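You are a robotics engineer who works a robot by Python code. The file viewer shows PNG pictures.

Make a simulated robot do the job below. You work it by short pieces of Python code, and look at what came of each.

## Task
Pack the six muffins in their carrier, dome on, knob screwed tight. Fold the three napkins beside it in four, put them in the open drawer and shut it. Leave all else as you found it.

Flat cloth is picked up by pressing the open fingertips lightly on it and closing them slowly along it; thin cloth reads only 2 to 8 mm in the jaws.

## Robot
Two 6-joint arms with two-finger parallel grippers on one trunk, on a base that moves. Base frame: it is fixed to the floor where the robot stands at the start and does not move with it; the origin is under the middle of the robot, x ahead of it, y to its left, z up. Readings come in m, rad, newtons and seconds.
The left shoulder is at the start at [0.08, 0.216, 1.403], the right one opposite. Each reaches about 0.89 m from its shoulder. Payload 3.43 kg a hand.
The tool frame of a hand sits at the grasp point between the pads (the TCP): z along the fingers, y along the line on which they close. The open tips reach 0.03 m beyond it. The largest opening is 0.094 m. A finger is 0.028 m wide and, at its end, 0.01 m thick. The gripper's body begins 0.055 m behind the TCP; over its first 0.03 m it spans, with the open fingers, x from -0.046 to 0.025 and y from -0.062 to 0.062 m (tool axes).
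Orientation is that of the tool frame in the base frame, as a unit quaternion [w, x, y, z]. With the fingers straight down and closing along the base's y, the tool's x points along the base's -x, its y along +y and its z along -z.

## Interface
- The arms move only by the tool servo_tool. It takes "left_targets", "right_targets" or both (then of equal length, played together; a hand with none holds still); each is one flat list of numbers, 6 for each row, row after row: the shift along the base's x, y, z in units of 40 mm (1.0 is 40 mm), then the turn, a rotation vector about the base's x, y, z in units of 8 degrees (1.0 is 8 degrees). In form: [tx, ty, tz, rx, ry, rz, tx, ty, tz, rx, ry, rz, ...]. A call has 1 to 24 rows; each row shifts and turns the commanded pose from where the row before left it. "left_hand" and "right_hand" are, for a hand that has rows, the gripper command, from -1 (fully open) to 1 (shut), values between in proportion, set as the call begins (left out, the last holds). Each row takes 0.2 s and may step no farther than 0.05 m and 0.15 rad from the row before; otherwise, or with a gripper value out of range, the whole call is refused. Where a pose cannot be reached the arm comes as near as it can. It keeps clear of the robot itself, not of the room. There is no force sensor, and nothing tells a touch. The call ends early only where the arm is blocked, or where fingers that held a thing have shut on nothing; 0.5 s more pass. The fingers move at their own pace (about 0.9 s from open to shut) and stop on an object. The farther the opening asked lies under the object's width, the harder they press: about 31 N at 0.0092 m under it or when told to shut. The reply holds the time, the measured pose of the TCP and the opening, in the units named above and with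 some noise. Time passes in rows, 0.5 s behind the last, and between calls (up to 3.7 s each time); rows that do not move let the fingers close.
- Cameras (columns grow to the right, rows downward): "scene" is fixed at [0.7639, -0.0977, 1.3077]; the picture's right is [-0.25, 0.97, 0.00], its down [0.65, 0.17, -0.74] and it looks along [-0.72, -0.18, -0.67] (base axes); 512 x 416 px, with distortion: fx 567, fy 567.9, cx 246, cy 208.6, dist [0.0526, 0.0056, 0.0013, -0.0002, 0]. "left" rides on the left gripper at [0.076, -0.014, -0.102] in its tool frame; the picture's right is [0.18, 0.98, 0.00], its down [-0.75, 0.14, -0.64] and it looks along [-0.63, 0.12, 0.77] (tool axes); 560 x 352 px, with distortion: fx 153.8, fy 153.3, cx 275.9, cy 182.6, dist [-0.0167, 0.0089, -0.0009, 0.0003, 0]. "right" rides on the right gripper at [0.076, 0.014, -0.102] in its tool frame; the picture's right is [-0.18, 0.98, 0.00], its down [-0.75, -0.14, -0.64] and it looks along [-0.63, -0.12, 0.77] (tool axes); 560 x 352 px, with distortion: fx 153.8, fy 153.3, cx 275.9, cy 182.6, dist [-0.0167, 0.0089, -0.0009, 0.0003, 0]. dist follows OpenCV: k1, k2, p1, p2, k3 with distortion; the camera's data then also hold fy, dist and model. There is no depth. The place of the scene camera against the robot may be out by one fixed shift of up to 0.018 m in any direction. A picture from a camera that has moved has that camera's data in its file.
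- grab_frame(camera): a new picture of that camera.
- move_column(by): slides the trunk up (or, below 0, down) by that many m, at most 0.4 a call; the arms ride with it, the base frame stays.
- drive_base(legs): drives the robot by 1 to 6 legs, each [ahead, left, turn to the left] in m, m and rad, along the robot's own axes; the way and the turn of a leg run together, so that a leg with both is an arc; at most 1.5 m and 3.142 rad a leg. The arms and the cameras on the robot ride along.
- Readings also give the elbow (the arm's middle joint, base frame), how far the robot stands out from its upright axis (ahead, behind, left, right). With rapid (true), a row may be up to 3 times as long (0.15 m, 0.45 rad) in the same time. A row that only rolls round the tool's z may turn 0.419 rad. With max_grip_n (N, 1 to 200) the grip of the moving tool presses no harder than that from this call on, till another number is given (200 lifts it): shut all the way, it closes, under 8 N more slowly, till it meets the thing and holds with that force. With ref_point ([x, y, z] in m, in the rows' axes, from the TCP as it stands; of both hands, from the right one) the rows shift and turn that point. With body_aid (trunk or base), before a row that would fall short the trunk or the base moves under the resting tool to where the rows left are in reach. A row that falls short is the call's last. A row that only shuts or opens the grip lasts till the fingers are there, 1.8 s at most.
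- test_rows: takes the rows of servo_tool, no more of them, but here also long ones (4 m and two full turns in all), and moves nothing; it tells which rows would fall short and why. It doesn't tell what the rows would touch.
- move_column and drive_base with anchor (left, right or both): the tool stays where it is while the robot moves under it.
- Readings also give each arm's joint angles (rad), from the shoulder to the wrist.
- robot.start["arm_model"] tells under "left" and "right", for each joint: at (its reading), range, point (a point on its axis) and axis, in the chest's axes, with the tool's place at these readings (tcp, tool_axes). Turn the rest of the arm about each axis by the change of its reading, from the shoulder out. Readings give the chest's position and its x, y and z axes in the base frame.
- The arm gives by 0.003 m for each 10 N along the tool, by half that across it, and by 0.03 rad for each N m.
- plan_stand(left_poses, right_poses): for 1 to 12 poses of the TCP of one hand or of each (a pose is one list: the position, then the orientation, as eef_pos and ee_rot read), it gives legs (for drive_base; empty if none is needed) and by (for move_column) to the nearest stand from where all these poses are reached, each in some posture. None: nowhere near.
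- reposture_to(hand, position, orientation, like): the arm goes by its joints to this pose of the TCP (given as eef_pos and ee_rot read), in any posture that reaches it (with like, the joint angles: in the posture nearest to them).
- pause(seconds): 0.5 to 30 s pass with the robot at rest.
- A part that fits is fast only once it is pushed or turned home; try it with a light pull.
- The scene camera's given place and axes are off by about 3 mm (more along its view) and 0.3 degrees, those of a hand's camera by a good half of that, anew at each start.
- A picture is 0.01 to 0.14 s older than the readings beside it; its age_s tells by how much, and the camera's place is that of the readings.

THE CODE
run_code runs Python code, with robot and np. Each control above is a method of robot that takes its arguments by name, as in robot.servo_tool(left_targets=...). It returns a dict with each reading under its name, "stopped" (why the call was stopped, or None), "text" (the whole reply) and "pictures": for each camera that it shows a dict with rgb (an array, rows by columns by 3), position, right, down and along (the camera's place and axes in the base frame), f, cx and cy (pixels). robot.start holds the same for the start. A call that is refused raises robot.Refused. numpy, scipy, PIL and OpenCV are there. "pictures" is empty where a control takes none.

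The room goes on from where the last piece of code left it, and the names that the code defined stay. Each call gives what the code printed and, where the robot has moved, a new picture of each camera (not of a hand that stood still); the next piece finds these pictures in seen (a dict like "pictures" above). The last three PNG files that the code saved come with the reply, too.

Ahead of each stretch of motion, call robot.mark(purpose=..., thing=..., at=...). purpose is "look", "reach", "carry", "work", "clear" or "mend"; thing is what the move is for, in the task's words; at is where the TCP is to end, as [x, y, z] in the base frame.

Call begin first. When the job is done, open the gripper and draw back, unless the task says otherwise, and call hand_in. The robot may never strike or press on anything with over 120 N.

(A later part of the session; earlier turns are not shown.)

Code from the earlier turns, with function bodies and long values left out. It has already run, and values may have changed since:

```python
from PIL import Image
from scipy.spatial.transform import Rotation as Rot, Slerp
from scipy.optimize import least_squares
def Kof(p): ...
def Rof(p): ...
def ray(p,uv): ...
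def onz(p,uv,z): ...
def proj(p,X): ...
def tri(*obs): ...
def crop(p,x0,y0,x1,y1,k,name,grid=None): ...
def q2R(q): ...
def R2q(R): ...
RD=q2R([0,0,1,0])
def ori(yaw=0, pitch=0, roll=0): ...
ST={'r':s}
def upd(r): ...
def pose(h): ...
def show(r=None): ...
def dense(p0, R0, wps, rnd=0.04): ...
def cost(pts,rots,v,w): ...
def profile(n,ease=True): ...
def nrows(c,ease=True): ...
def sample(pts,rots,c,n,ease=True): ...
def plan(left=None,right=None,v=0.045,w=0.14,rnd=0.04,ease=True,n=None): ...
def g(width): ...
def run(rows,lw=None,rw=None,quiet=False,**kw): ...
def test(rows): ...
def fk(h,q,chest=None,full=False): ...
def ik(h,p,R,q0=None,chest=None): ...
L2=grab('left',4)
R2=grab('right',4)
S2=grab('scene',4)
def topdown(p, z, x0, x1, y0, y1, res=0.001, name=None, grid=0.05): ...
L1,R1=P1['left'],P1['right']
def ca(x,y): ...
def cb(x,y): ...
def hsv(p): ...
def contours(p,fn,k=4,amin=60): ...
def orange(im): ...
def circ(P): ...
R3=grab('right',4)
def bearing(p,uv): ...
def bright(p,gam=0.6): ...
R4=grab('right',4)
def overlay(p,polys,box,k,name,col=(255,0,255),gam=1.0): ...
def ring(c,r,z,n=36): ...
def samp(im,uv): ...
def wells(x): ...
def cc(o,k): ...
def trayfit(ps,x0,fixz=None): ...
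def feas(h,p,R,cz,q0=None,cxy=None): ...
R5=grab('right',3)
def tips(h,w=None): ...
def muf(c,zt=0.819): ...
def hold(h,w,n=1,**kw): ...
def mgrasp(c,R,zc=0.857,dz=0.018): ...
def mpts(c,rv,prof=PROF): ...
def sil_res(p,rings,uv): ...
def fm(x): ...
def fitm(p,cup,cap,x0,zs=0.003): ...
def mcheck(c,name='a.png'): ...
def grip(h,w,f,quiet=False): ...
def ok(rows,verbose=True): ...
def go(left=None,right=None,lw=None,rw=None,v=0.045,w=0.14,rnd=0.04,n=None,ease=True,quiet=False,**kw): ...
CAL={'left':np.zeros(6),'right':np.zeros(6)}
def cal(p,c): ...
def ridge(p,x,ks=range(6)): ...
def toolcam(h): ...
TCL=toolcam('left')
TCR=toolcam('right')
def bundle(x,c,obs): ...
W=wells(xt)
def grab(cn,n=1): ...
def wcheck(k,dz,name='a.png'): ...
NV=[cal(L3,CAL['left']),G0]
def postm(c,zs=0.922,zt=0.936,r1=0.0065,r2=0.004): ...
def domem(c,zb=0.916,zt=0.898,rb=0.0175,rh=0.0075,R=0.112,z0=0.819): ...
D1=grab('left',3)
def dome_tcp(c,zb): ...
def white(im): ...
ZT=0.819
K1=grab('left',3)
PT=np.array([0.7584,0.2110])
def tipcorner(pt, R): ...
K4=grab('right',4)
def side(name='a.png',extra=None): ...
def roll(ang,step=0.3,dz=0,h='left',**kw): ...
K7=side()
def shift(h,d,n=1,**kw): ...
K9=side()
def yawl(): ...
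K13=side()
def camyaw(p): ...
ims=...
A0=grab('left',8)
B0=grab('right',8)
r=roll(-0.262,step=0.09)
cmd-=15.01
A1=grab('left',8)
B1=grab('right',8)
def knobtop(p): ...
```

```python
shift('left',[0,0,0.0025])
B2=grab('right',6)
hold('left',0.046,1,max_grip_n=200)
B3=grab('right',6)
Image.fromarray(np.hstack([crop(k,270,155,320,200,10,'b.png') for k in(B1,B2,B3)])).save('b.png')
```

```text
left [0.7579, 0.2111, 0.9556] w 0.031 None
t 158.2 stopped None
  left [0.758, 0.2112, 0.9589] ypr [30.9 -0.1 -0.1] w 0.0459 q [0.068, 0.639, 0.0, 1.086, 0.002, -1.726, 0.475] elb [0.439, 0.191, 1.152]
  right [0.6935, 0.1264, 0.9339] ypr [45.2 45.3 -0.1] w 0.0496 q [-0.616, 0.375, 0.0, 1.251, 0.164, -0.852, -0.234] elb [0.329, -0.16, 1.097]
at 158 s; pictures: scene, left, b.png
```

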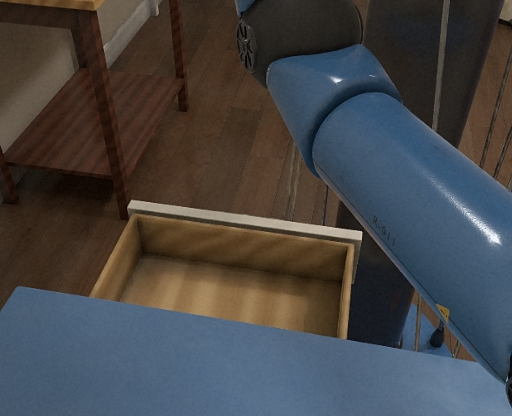

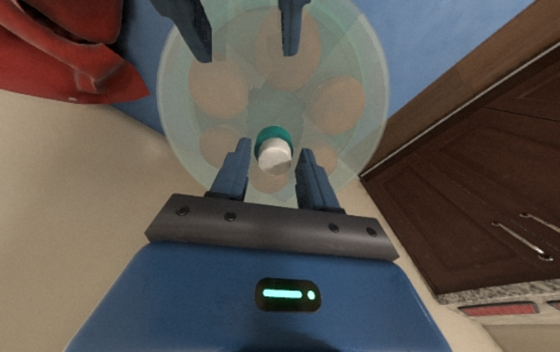

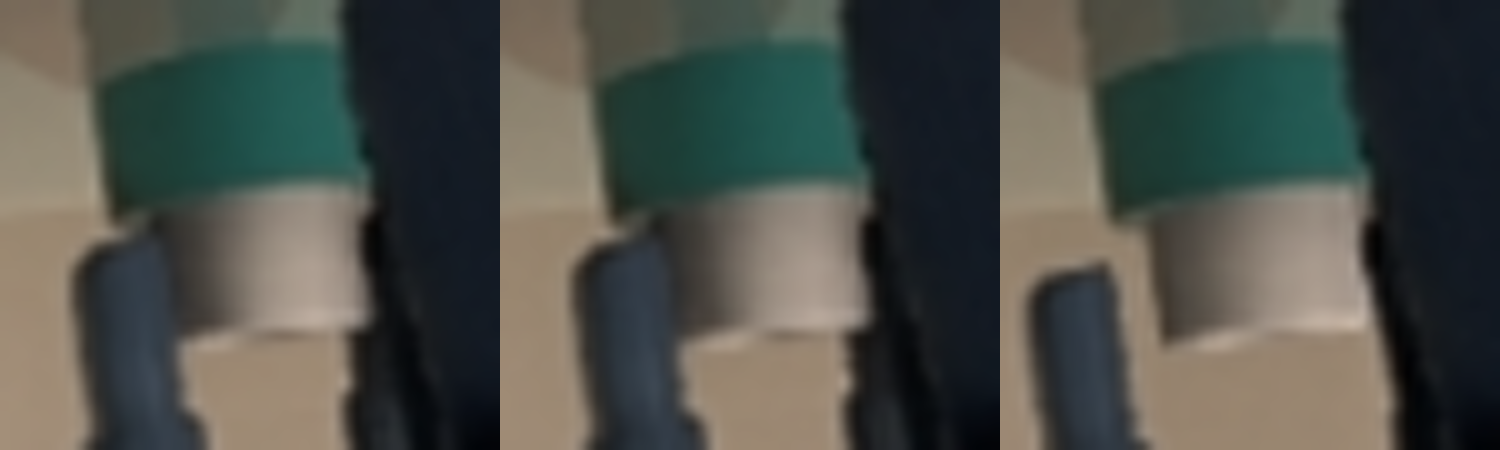

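```python
b4=cc((410,0),7); r5=cc((190,0),5); r7=cc((180,110),7); k8=cc((235,135),8)
knob=[0.7093,0.0413,0.839]; tip=[0.7585,0.2111,0.9335]; boss=[0.5463,-0.2994,0.9153]
Wz=[[*w,0.8369] for w in W]
obsR=[(R2,knob,cb(819,513)),(R2,tip,cb(1089,611)),(R2,boss,cb(364,508)),(R4,knob,b4(191,620)),(R4,Wz[3],b4(732,447)),(R4,Wz[4],b4(362,698)),(R4,Wz[5],b4(335,818)),
      (R3,boss,cb(426,232)),(R3,knob,cb(1004,333)),(R5,boss,r5(613,644)),(K4,tip,k8(1112-640,351))]
fr=[([0.014,-0.047,0.03],r7(320,300)),([0.014,0.047,0.03],r7(1038,174)),([-0.014,-0.047,0.03],r7(388,455)),([-0.014,0.047,0.03],r7(1034,352))]
def f(u):
    r=[(proj(cal(p,u[:6]),X)-uv)/0.6 for p,X,uv in obsR]
    q=cal(TCR,u[:6]); r+=[(proj(q,np.array(X)+[0,np.sign(X[1])*u[6],0])-uv)/[0.5,1] for X,uv in fr]
    return np.r_[np.concatenate(r),u[:6]/np.r_[[0.0018]*3,[0.003]*3]]
o=least_squares(f,np.zeros(7),x_scale=0.001,loss='soft_l1'); print(o.x,o.fun.round(1))
CAL['right']=o.x[:6].copy()
R2c,R3c,R4c,R1c=[cal(p,CAL['right']) for p in(R2,R3,R4,R1)]
tcn=onz(R2c,cb(39,236),ZT); print(tcn,onz(R1c,(289,177),ZT))
# scene: translation mostly
obsS=[(boss,(59.7,352.3)),(tcn,(18.5,286.5)),([0.496,-0.0094,0.8585],(423,407)),]
print([proj(S2,X)-uv for X,uv in obsS])
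a=topdown(NV[0],0.83,0.52,0.95,-0.45,0.12,0.0007);b=topdown(R3c,0.83,0.52,0.95,-0.45,0.12,0.0007)
Image.fromarray(np.hstack([a,b])).save('a.png')
```

```text
[ 0.0006 -0.0006 -0.0006  0.0001 -0.0095  0.0016  0.0019] [ 0.7  0.7  0.9  0.5  1.5 -0.9 -0.1 -0.1 -2.9  0.6 -0.9 -0.5 -0.2 -0.6  0.9 -1.7  0.7  0.   0.5 -0.3  0.7 -0.9 -0.9  0.4 -0.3  0.2  0.2  0.8 -0.2
  1.1  0.3 -0.3 -0.3  0.  -3.2  0.5]
[ 0.4271 -0.438   0.819 ] [ 0.4173 -0.4386  0.819 ]
[array([9.0669, 1.0729]), array([4.6635, 0.0758]), array([ 5.6862, 10.0115])]
at 158 s; pictures: a.png
```

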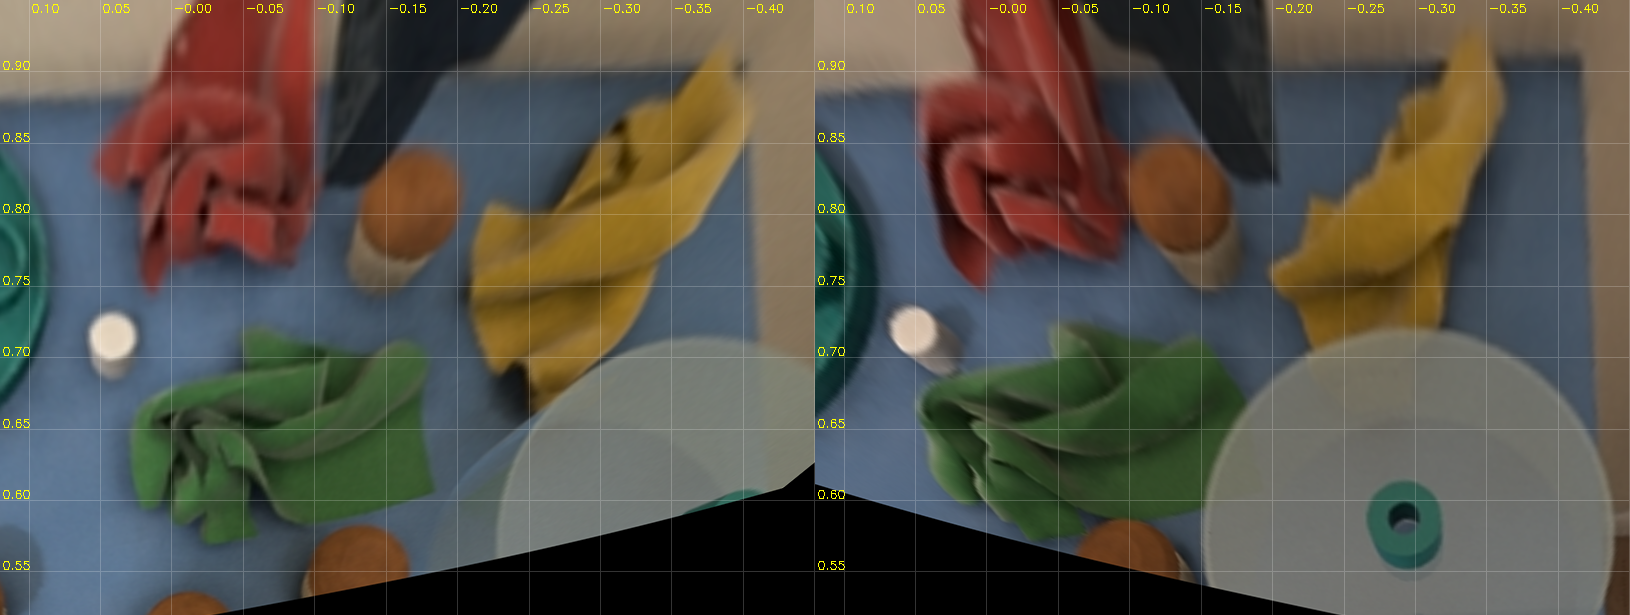

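```python
def enh(p,gam=0.6):
    q=dict(p); q['rgb']=bright(p,gam); return q
a=crop(enh(NV[0]),160,30,290,120,7,'a.png',10); b=crop(enh(R3c),335,0,485,110,6,'a.png',10)
def hcat(L):
    H=max(i.shape[0] for i in L); return np.hstack([np.pad(i,((0,H-i.shape[0]),(0,4),(0,0))) for i in L])
Image.fromarray(hcat([a,b])).save('a.png')
a=crop(enh(D1),370,0,560,170,4,'b.png',20); b=crop(enh(K1),180,0,450,140,4,'b.png',20)
Image.fromarray(hcat([a,b])).save('b.png')
a=crop(enh(K7[1]),360,0,560,220,4,'c.png',20); b=crop(enh(K9[1]),360,80,560,260,5,'c.png',20)
Image.fromarray(hcat([a,b])).save('c.png')
```

```text
at 158 s; pictures: a.png, b.png, c.png
```

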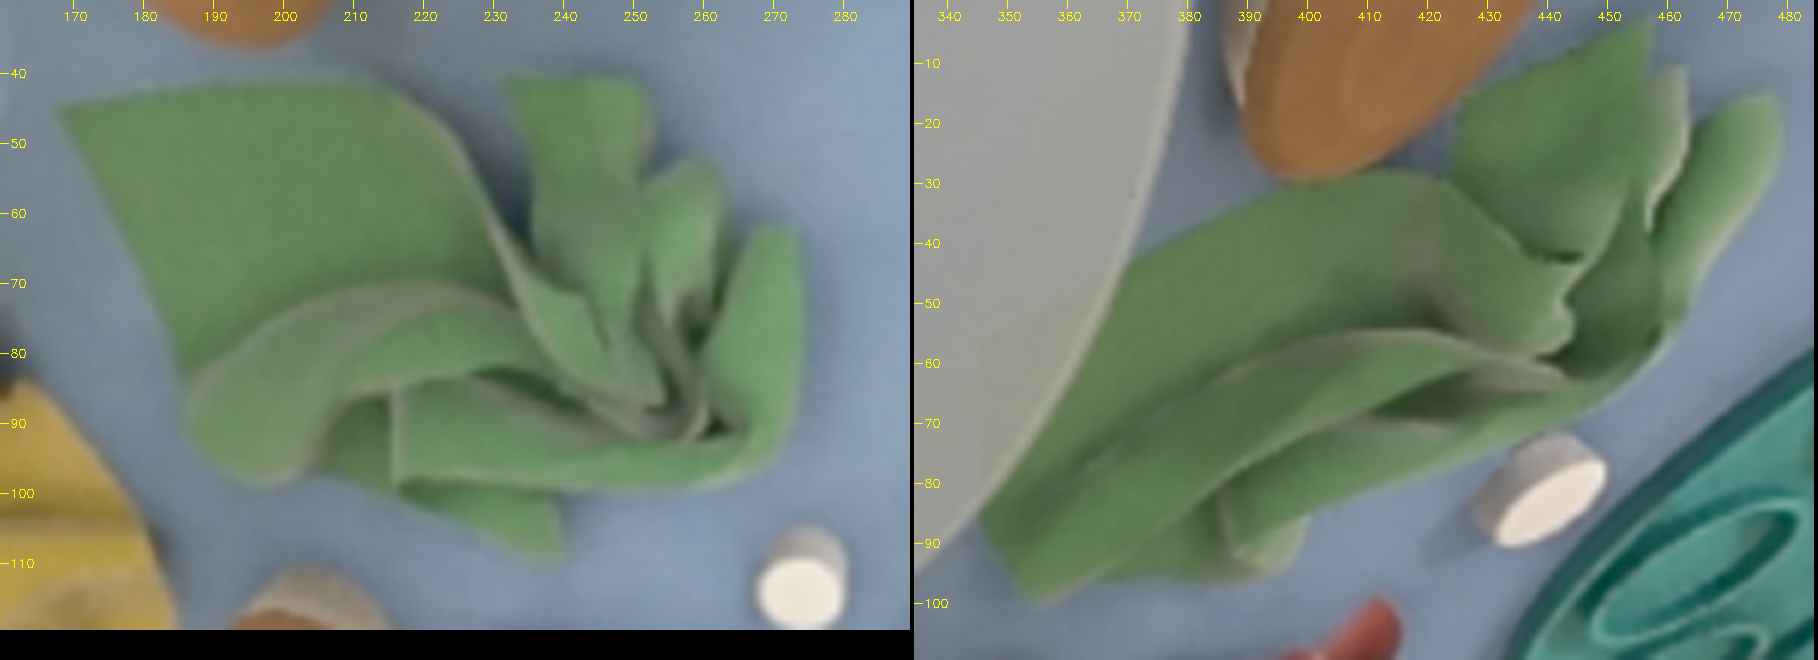

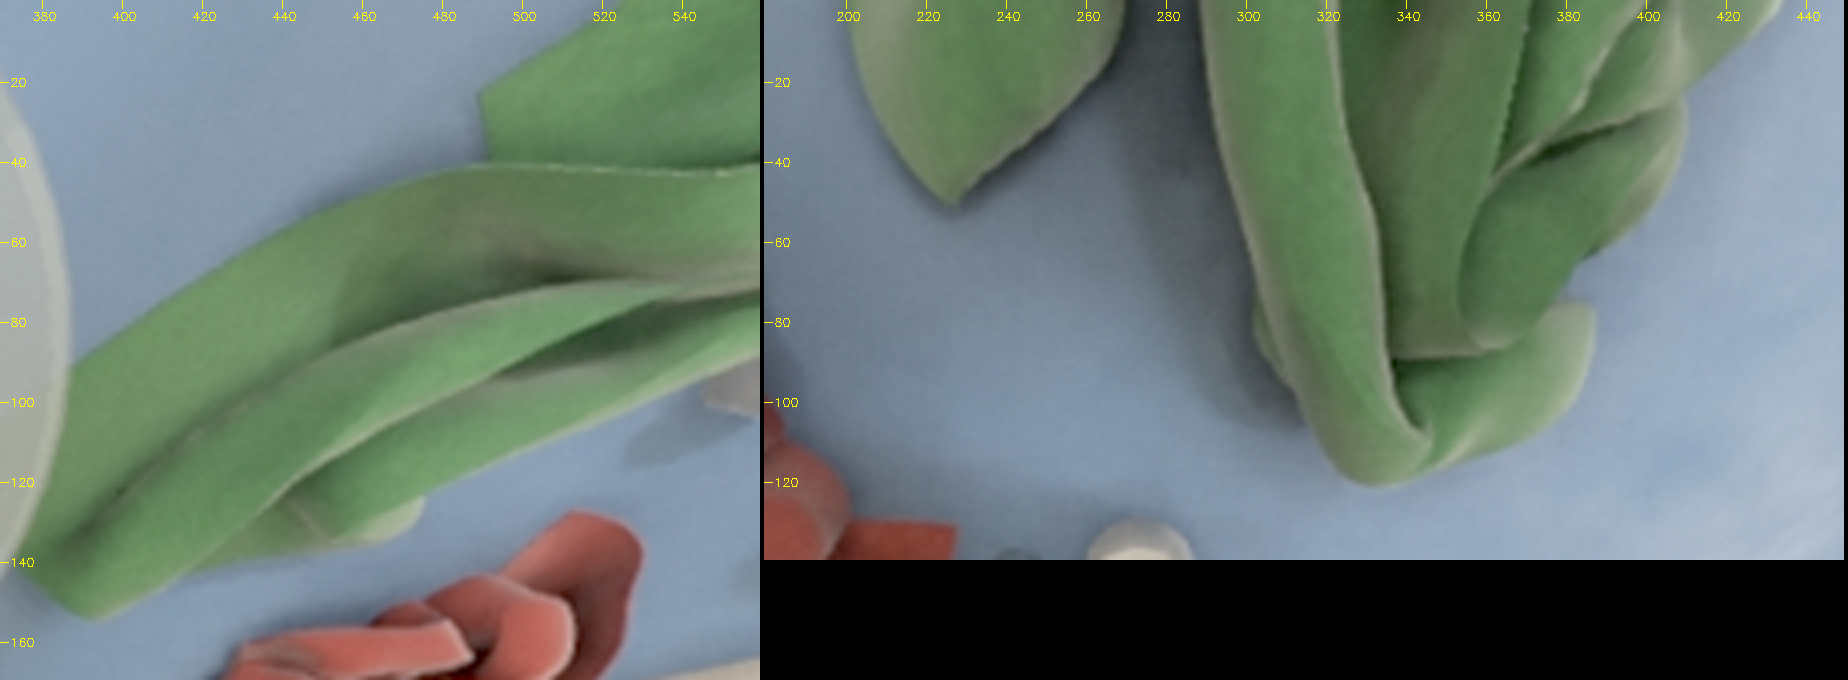

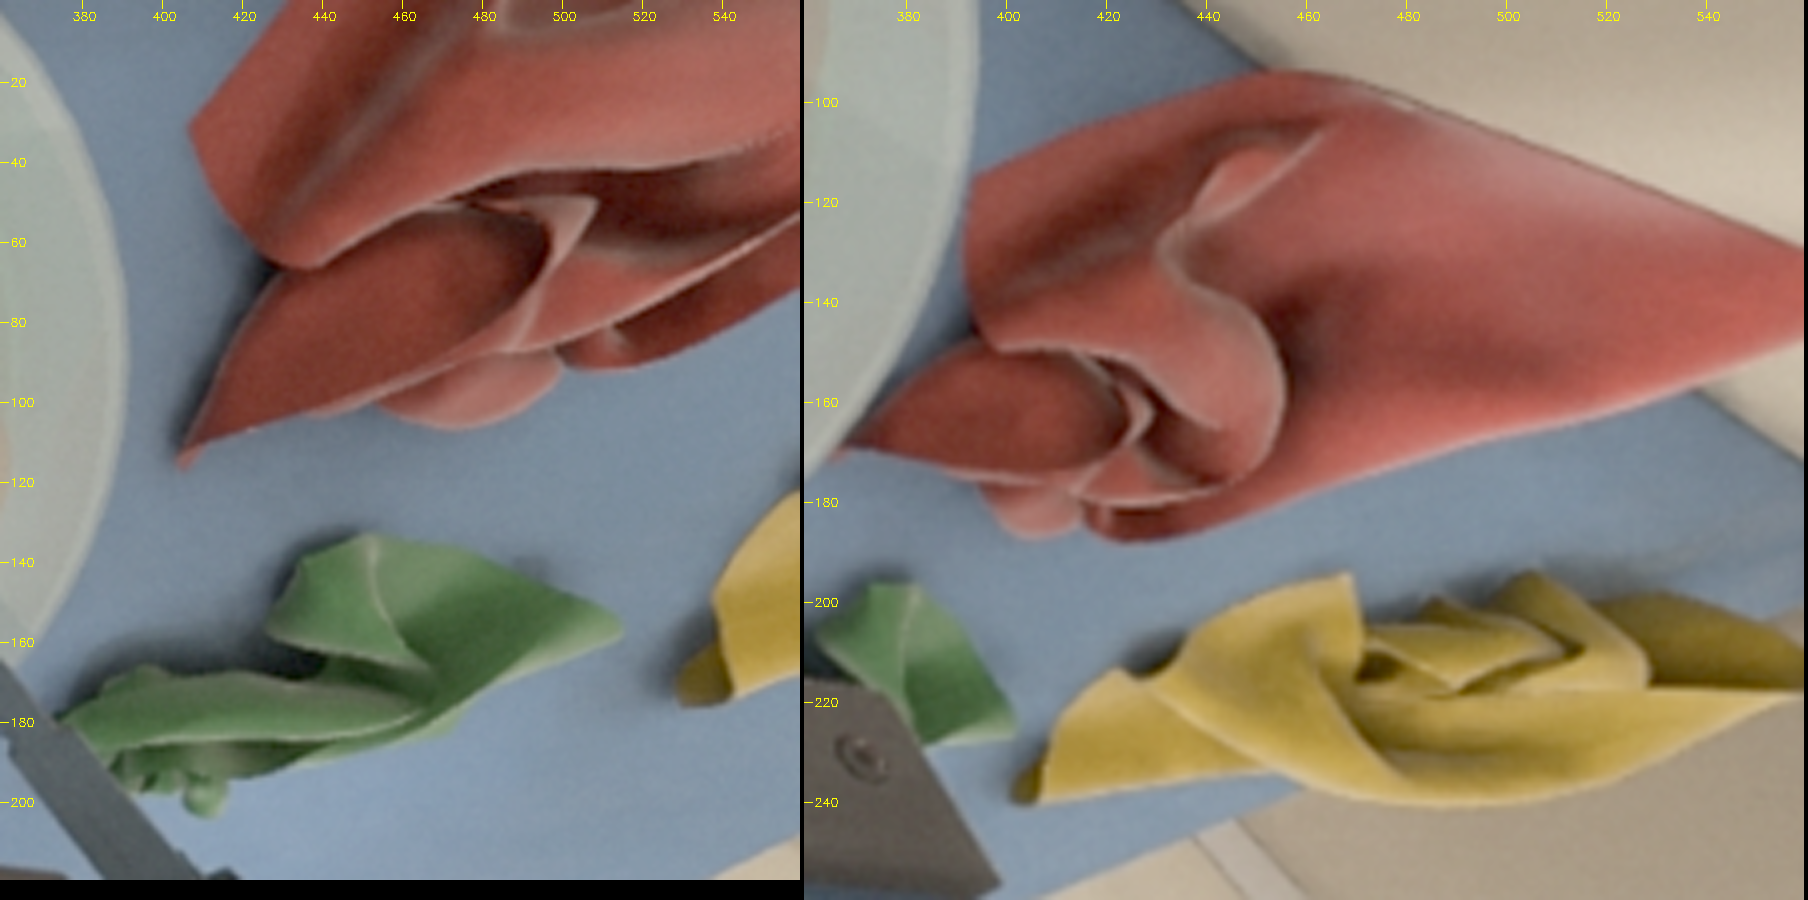

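```python
la=cc((160,30),7); rb=lambda x,y:cc((335,0),6)(x-914,y); db=cc((370,0),4)
print('A',onz(NV[0],la(54,108),0.821),onz(cal(L2,CAL['left']),ca(290,397),0.821))
print('B',tri((NV[0],la(503,75)),(R3c,rb(1458,97)),(D1,db(479,93))))
print('B2',tri((NV[0],la(640,80)),(R3c,rb(1648,15))))
print('edge bend',tri((NV[0],la(385,87)),(R3c,rb(1395,170))))
print('edge top',tri((NV[0],la(585,296)),(R3c,rb(1583,258))))
print('C',tri((NV[0],la(562,560)),(K1,cc((180,0),4)(952-764,205))))
```

```text
A [ 0.6101 -0.189   0.821 ] [ 0.6092 -0.1871  0.821 ]
B (array([ 0.5797, -0.0624,  0.8197]), [array([-0. ,  0.6]), array([ 1.3, -1.4]), array([-2.1,  1.6])])
B2 (array([ 0.5731, -0.0251,  0.8231]), [array([-0.1,  1.1]), array([ 0.7, -1.5])])
edge bend (array([ 0.581 , -0.0879,  0.8422]), [array([0. , 1.8]), array([ 0.7, -2.1])])
edge top (array([ 0.6077, -0.0336,  0.8631]), [array([-0. ,  0.6]), array([ 0.3, -0.7])])
C (array([ 0.7172, -0.0479,  0.8325]), [array([0.6, 0.2]), array([-0.7, -2.8])])
at 158 s; pictures: none, as the robot has not moved
```

```python
A=np.array([0.6098,-0.188]); B=np.array([0.579,-0.061])
robot.mark(purpose='reach',thing='green napkin',at=[0.588,-0.045,0.85])
p,R=pose('left'); pr,Rr=pose('right')
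go(left=[(p+[0,0,0.045],R),([0.70,0.17,1.005],ori(24,4)),([0.595,-0.01,0.975],ori(14,6)),([0.588,-0.04,0.935],ori(14,2))],
   right=[(pr+[-0.02,-0.03,0.03],ori(46,42)),([0.635,-0.13,0.96],ori(75,20)),([0.615,-0.22,0.935],ori(100,2))],lw=0.044,rw=0.044,rnd=0.035)
GL=grab('left',4); GR=grab('right',4)
crop(enh(GL,0.7),80,0,480,220,4,'a.png',20); crop(enh(GR,0.7),80,0,480,220,4,'b.png',20)
```

```text
t 161.0 stopped None
  left [0.588, -0.0401, 0.9346] ypr [14.3  2.1 -0.1] w 0.0428 q [-0.506, 0.26, 0.0, 1.616, -0.023, -1.845, 0.754] elb [0.306, 0.112, 1.08]
  right [0.6148, -0.2206, 0.9322] ypr [99.8  1.7 -0.2] w 0.0437 q [-0.073, 0.206, 0.0, 1.681, 0.031, -1.887, -1.663] elb [0.302, -0.2481, 1.074]
at 161 s; pictures: scene, right, left, a.png, b.png
```

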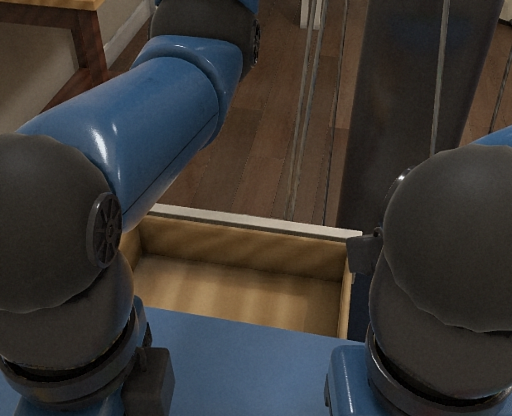

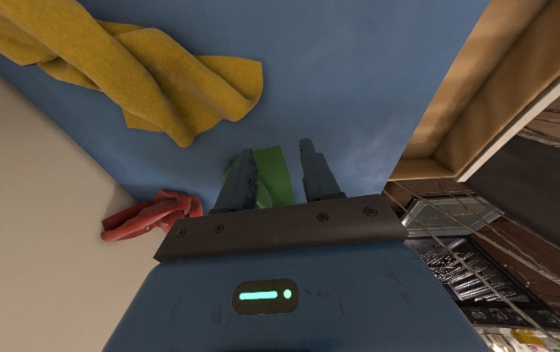

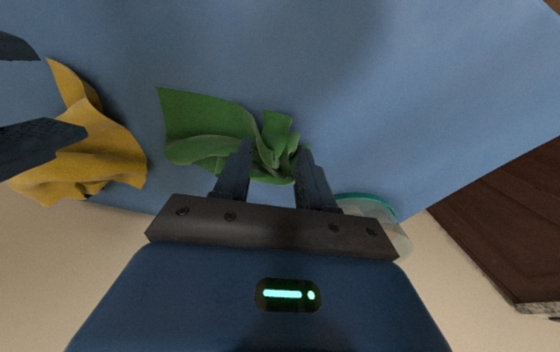

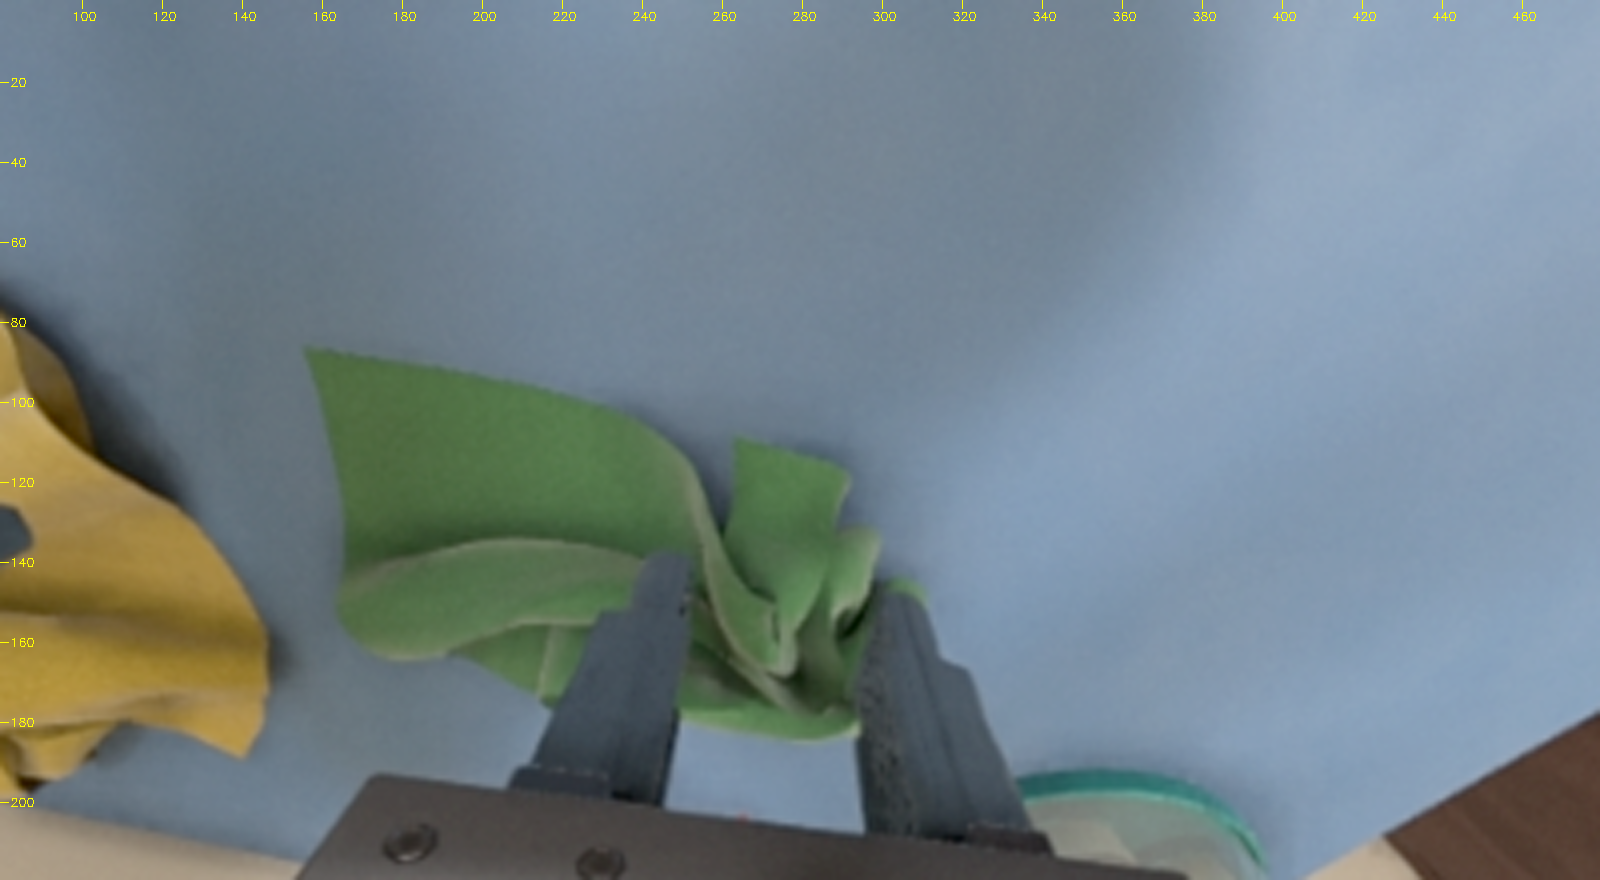

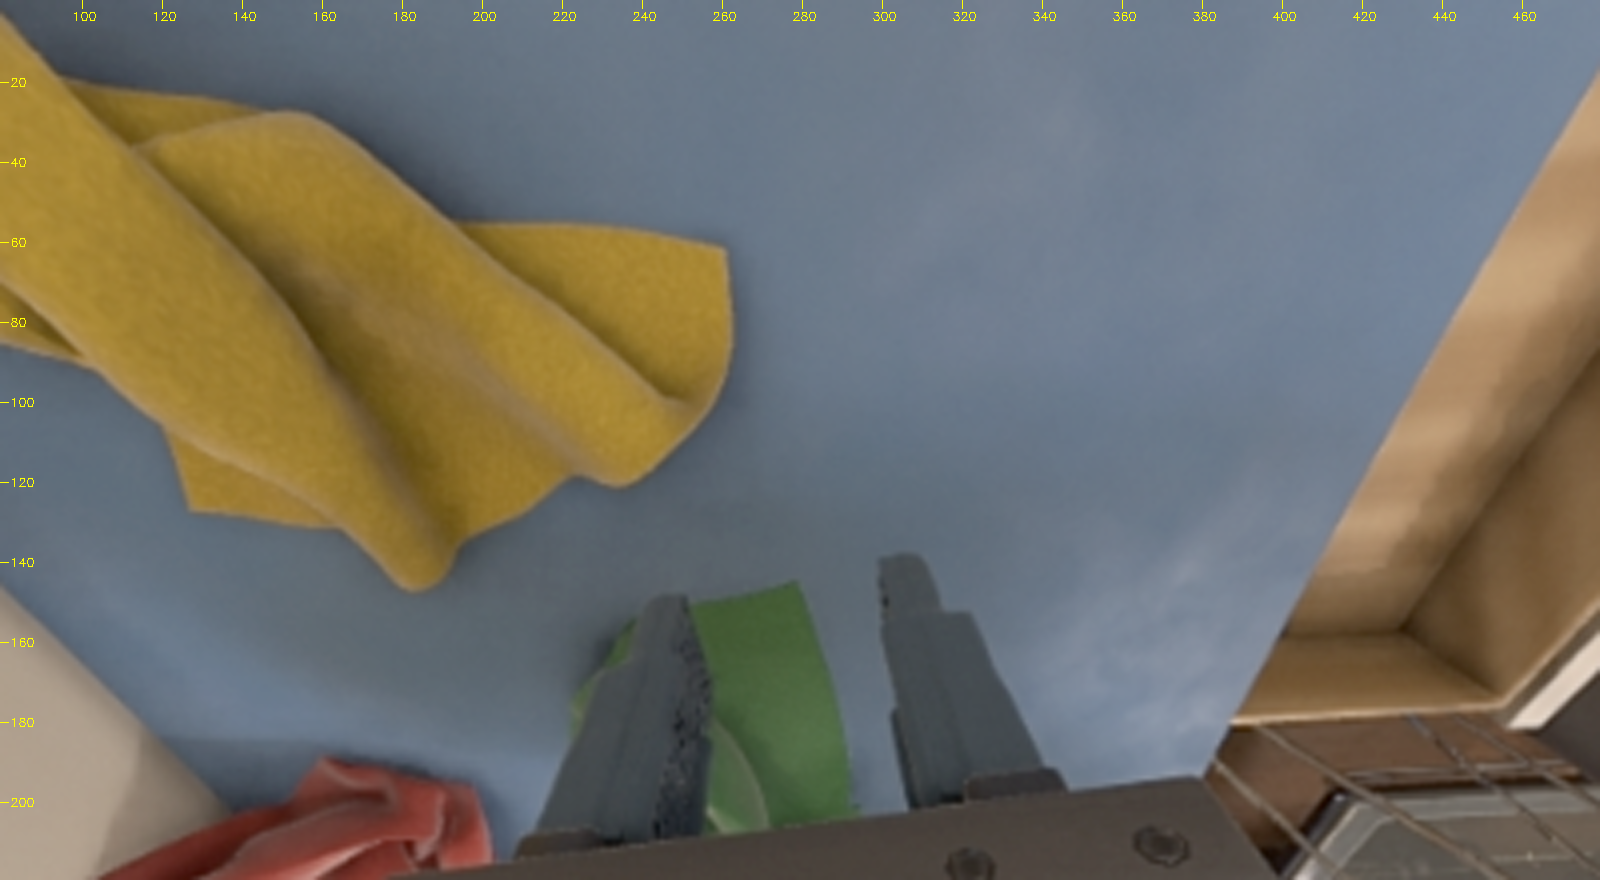

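```python
c4=cc((80,0),4)
print('A',tri((GL,c4(303,346)),(GR,c4(797,581))),onz(GL,c4(303,346),0.820),onz(GR,c4(797,581),0.820))
print('A edges',onz(GR,[c4(833,690),c4(695,603)],0.820))
print('B',onz(GL,c4(735,436),0.820),onz(GL,[c4(848,472),c4(728,530)],0.822),tri((GL,c4(735,436)),(D1,db(479,93)),(R3c,rb(1458,97))))
YV=[GL,GR]
# commanded-pose tracking
CMD={h:pose(h) for h in('left','right')}
mpose=pose
def pose(h): return CMD[h][0].copy(),CMD[h][1]
def meas(h):
    r=ST['r']; return np.array(r[h+'_eef_pos'],float),q2R(r[h+'_ee_rot'])
def sync(*hs):
    for h in hs or('left','right'): CMD[h]=meas(h)
run0=run
def run(rows,**kw):
    r=run0(rows,**kw)
    for h,rr in rows.items():
        p,R=CMD[h]
        for x in rr: p=p+x[:3]*0.04; R=Rot.from_rotvec(x[3:]*np.radians(8))*R
        CMD[h]=(p,R)
        d=meas(h)[0]-p
        if r['stopped'] or np.linalg.norm(d)>0.008: print('resync',h,d); sync(h)
        elif np.linalg.norm(d)>0.0012: print(h,'off command by',d)
    return r
def hv(deg): return np.array([np.cos(np.radians(deg)),np.sin(np.radians(deg))])
```

```text
A (array([ 0.6115, -0.1903,  0.8199]), [array([0.3, 1. ]), array([ 0.6, -0.3])]) [ 0.6105 -0.1906  0.82  ] [ 0.6125 -0.1898  0.82  ]
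A edges [[ 0.5973 -0.1371  0.82  ]
 [ 0.6524 -0.1812  0.82  ]]
B [ 0.579  -0.0623  0.82  ] [[ 0.5729 -0.0237  0.822 ]
 [ 0.6091 -0.0528  0.822 ]] (array([ 0.5796, -0.0625,  0.82  ]), [array([-0.3,  0.4]), array([-2. ,  1.7]), array([ 1.3, -1.3])])
at 161 s; pictures: none, as the robot has not moved
```

```python
A=np.array([0.612,-0.190]); ga=A+0.016*hv(103)+0.014*hv(13)
robot.mark(purpose='reach',thing='green napkin',at=[*ga.round(3),0.848])
go(right=[([*ga,0.885],ori(103,0)),([*ga,0.856],ori(103,0))],rw=0.036,v=0.035,quiet=True,rnd=0.02)
go(right=[([*ga,0.8478],ori(103,0))],v=0.005)
Q0=grab('right',2)
r=hold('right',0.0,1,max_grip_n=7.9)
Q1=grab('right',2); Q2=grab('left',2)
Image.fromarray(hcat([crop(enh(Q0),215,110,335,215,6,'a.png'),crop(enh(Q1),215,110,335,215,6,'a.png')])).save('a.png')
crop(enh(Q2),110,40,330,200,6,'b.png',20)
```

```text
t 163.1 stopped None
  left [0.587, -0.0401, 0.9349] ypr [14.3  2.2 -0.3] w 0.0428 q [-0.506, 0.258, 0.0, 1.614, -0.023, -1.845, 0.754] elb [0.306, 0.113, 1.08]
  right [0.6223, -0.1709, 0.8511] ypr [102.8  -0.1  -0.2] w 0.0353 q [-0.201, 0.234, 0.0, 1.388, -0.002, -1.618, -1.599] elb [0.309, -0.233, 1.077]
right off command by [0.0003 0.0004 0.0033]
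t 165.7 stopped None
  left [0.5872, -0.04, 0.9348] ypr [14.3  2.  -0.3] w 0.0428 q [-0.506, 0.258, 0.0, 1.616, -0.023, -1.845, 0.754] elb [0.306, 0.113, 1.08]
  right [0.6235, -0.1702, 0.851] ypr [103.3  -0.1  -0.2] w 0.0043 q [-0.201, 0.236, 0.0, 1.386, -0.002, -1.616, -1.607] elb [0.31, -0.232, 1.077]
right off command by [0.0015 0.0011 0.0032]
at 166 s; pictures: scene, right, a.png, b.png
```

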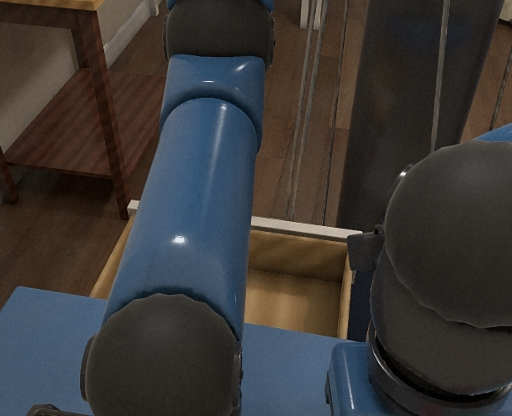

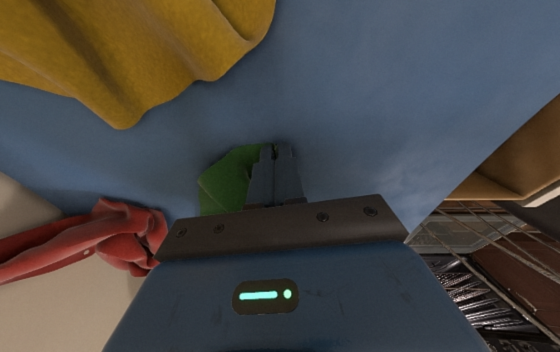

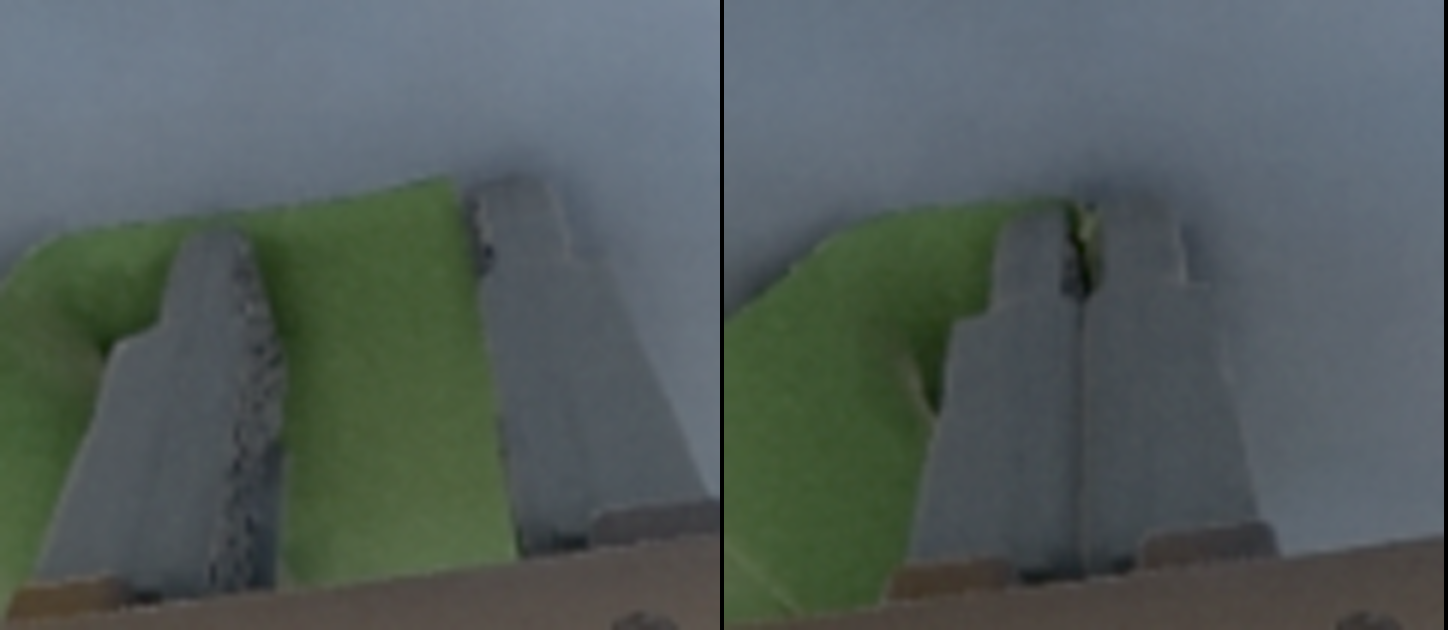

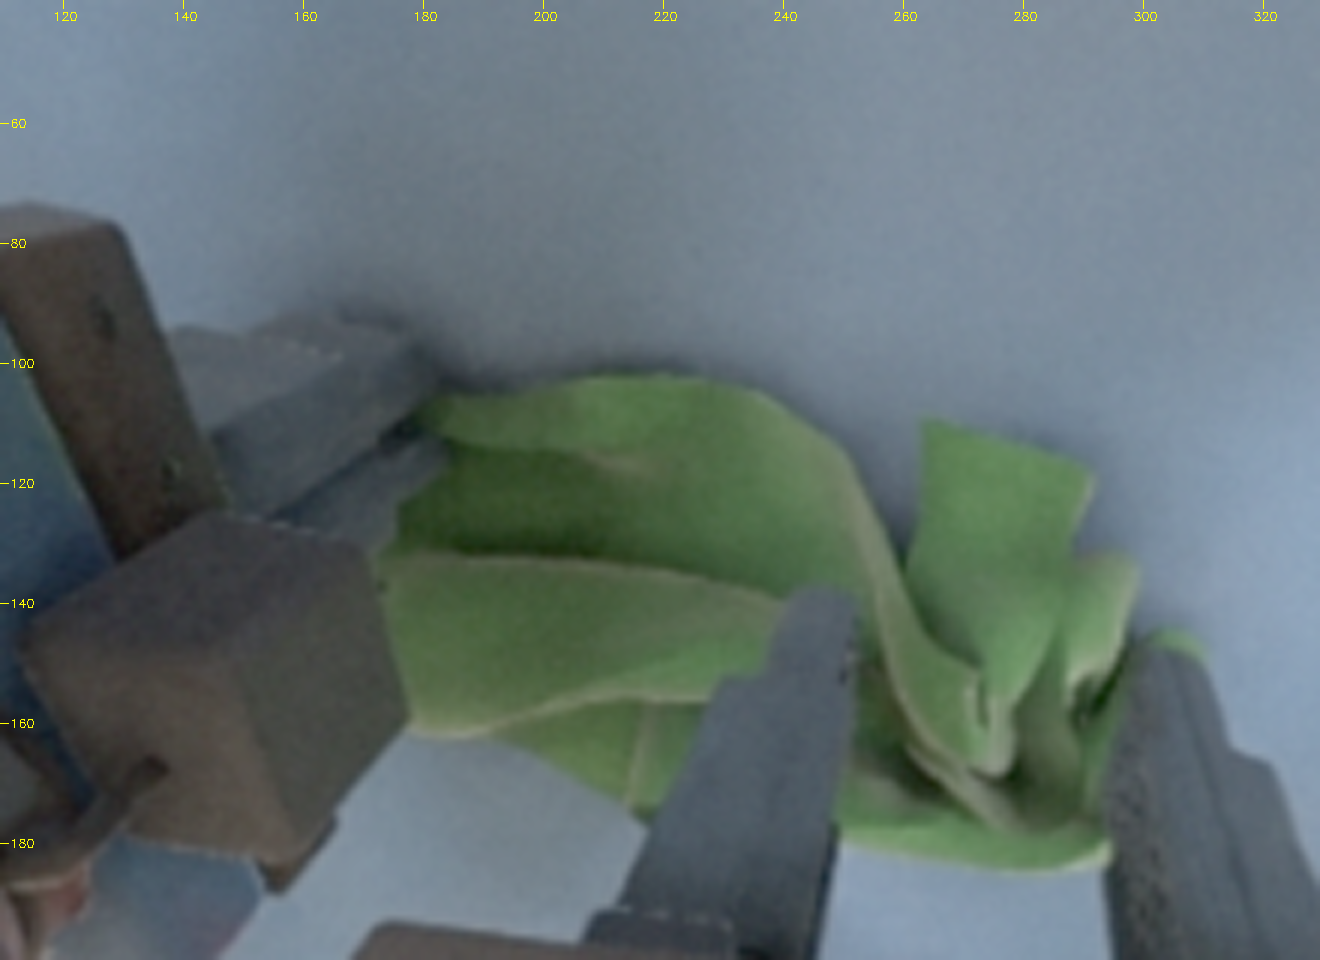

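```python
robot.mark(purpose='work',thing='green napkin',at=[0.565,-0.25,0.872])
go(right=[([*(ga+[-0.005,-0.005]),0.866],ori(103,0)),([0.565,-0.25,0.872],ori(90,0))],v=0.03,rnd=0.01,rw=0.0,max_grip_n=200)
GL=grab('left',4)
crop(enh(GL,0.7),40,20,360,220,5,'a.png',20)
```

```text
t 167.2 stopped None
  left [0.5878, -0.0401, 0.9346] ypr [14.3  2.  -0.3] w 0.0428 q [-0.506, 0.258, 0.0, 1.616, -0.023, -1.845, 0.754] elb [0.306, 0.113, 1.08]
  right [0.5645, -0.2497, 0.8714] ypr [90.2 -0.1 -0.1] w 0.0022 q [-0.023, 0.044, 0.0, 1.695, -0.003, -1.737, -1.555] elb [0.245, -0.255, 1.06]
at 167 s; pictures: scene, right, a.png
```

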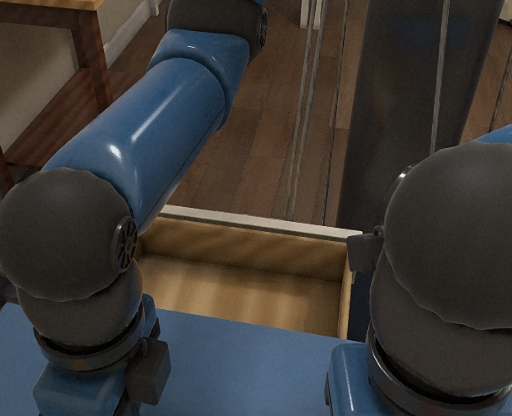

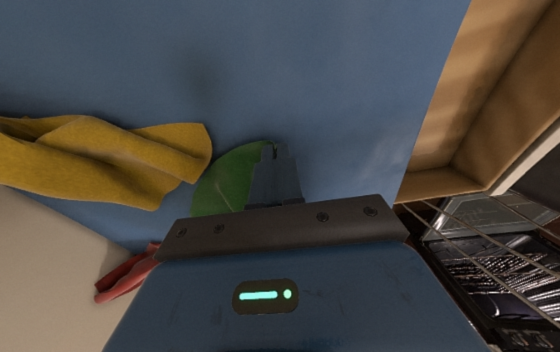

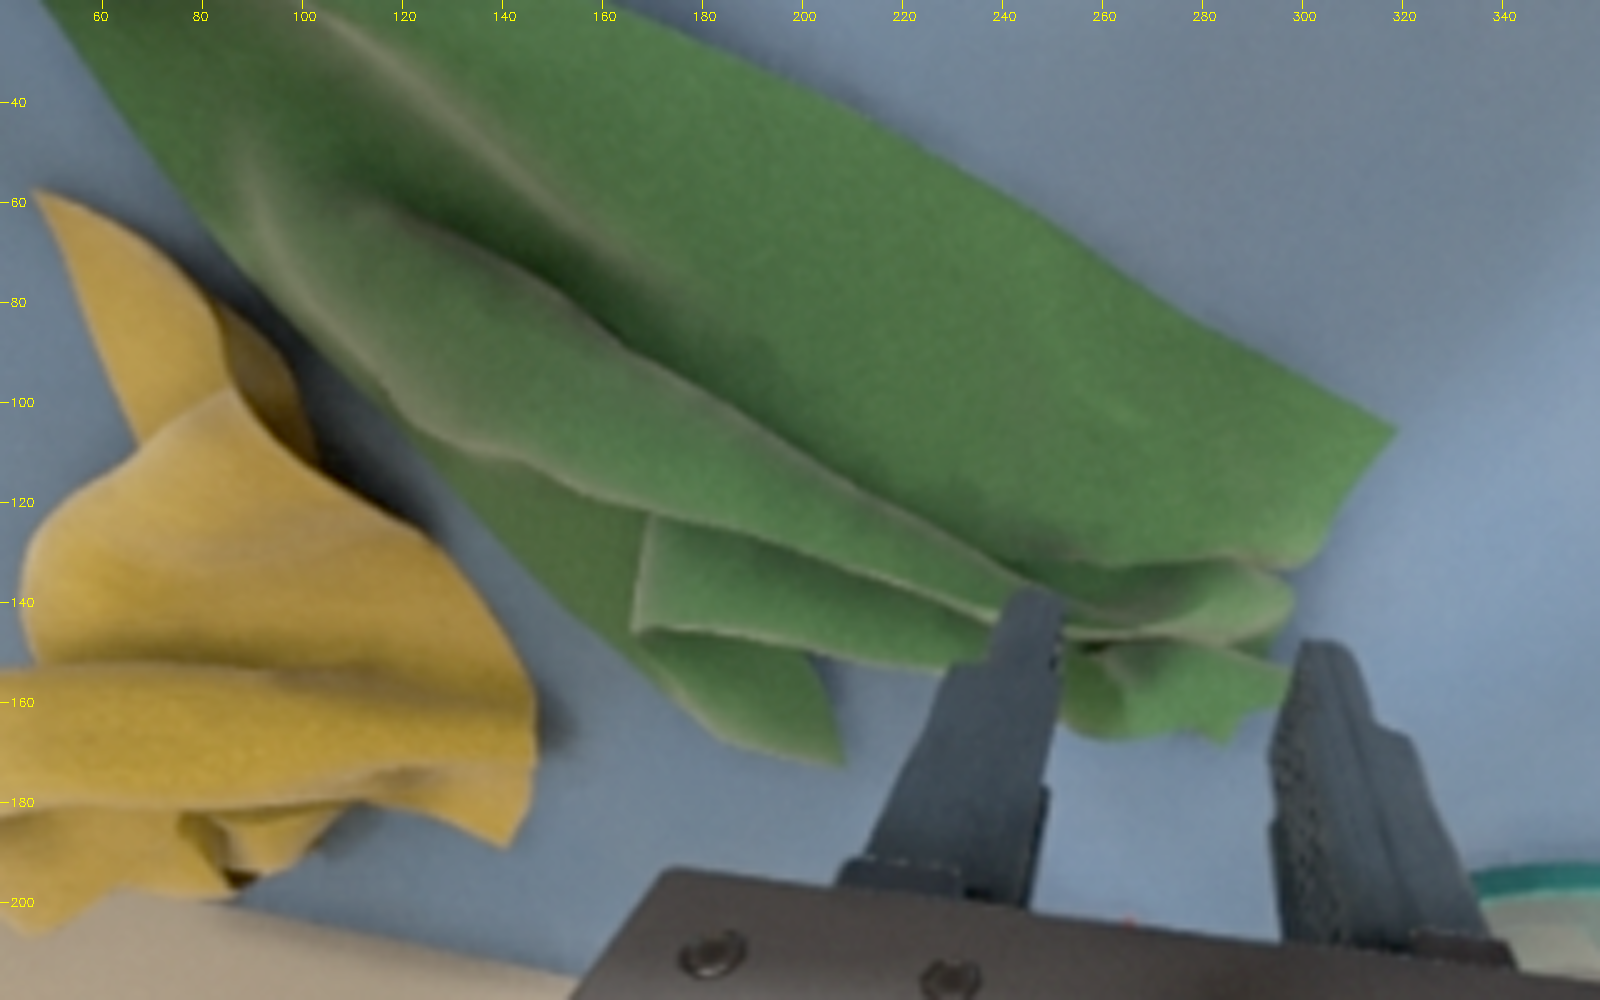

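```python
c5=cc((40,20),5)
for z in(0.821,0.826): print(z,onz(GL,[c5(1398,430),c5(1180,310),c5(1000,195),c5(1320,545)],z).round(4).tolist())
print('C',onz(GL,c5(847,768),0.83),'D',onz(GL,c5(1228,746),0.83))
print(np.linalg.norm(onz(GL,c5(1398,430),0.821)-[0.565,-0.266,0.842]))
topdown(GL,0.822,0.48,0.78,-0.33,0.05,0.0005,'a.png')
```

```text
0.821 [[0.5447, 0.0012, 0.821], [0.5447, -0.0606, 0.821], [0.5419, -0.1049, 0.821], [0.5793, -0.0008, 0.821]]
0.826 [[0.544, -0.0005, 0.826], [0.544, -0.0608, 0.826], [0.5413, -0.1042, 0.826], [0.5778, -0.0024, 0.826]]
C [ 0.712  -0.1084  0.83  ] D [0.6479 0.0049 0.83  ]
0.26883740458652594
at 167 s; pictures: a.png
```

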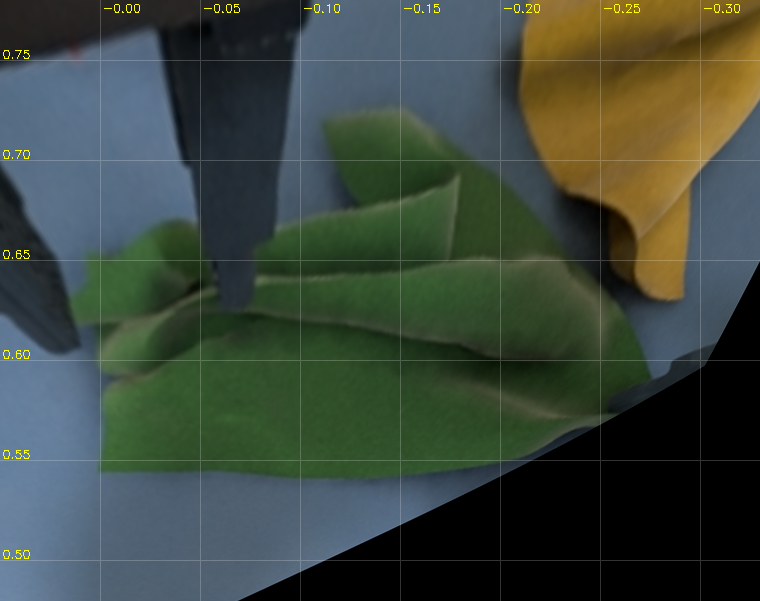

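```python
B=np.array([0.5445,0.001]); gb=B+0.016*hv(-90)+0.0135*hv(0)
robot.mark(purpose='reach',thing='green napkin',at=[*gb.round(3),0.849])
go(left=[([*gb,0.895],ori(-86,0)),([*gb,0.856],ori(-90,0))],lw=0.036,v=0.035,quiet=True,rnd=0.02)
go(left=[([*gb,0.849],ori(-90,0))],v=0.005)
Q0=grab('left',2)
r=hold('left',0.0,1,max_grip_n=7.9)
Q1=grab('left',2)
Image.fromarray(hcat([crop(enh(Q0),215,110,335,215,6,'a.png'),crop(enh(Q1),215,110,335,215,6,'a.png')])).save('a.png')
```

```text
t 171.4 stopped None
  left [0.5582, -0.0154, 0.8512] ypr [-90.3   0.3   0.3] w 0.0357 q [-0.476, 0.15, 0.0, 1.501, 0.002, -1.644, -1.094] elb [0.274, 0.133, 1.068]
  right [0.5644, -0.2495, 0.8719] ypr [90.2 -0.2 -0.1] w 0.0022 q [-0.023, 0.045, 0.0, 1.693, -0.003, -1.737, -1.555] elb [0.245, -0.255, 1.06]
left off command by [ 0.0002 -0.0004  0.0022]
t 174.4 stopped None
  left [0.5583, -0.0152, 0.8513] ypr [-90.2   0.2   0.2] w 0.0019 q [-0.476, 0.15, 0.0, 1.503, 0.002, -1.646, -1.094] elb [0.274, 0.134, 1.068]
  right [0.5647, -0.2496, 0.8717] ypr [90.2 -0.2 -0.1] w 0.0022 q [-0.023, 0.045, 0.0, 1.693, -0.003, -1.737, -1.555] elb [0.245, -0.255, 1.06]
left off command by [ 0.0003 -0.0002  0.0023]
at 175 s; pictures: scene, left, a.png
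```

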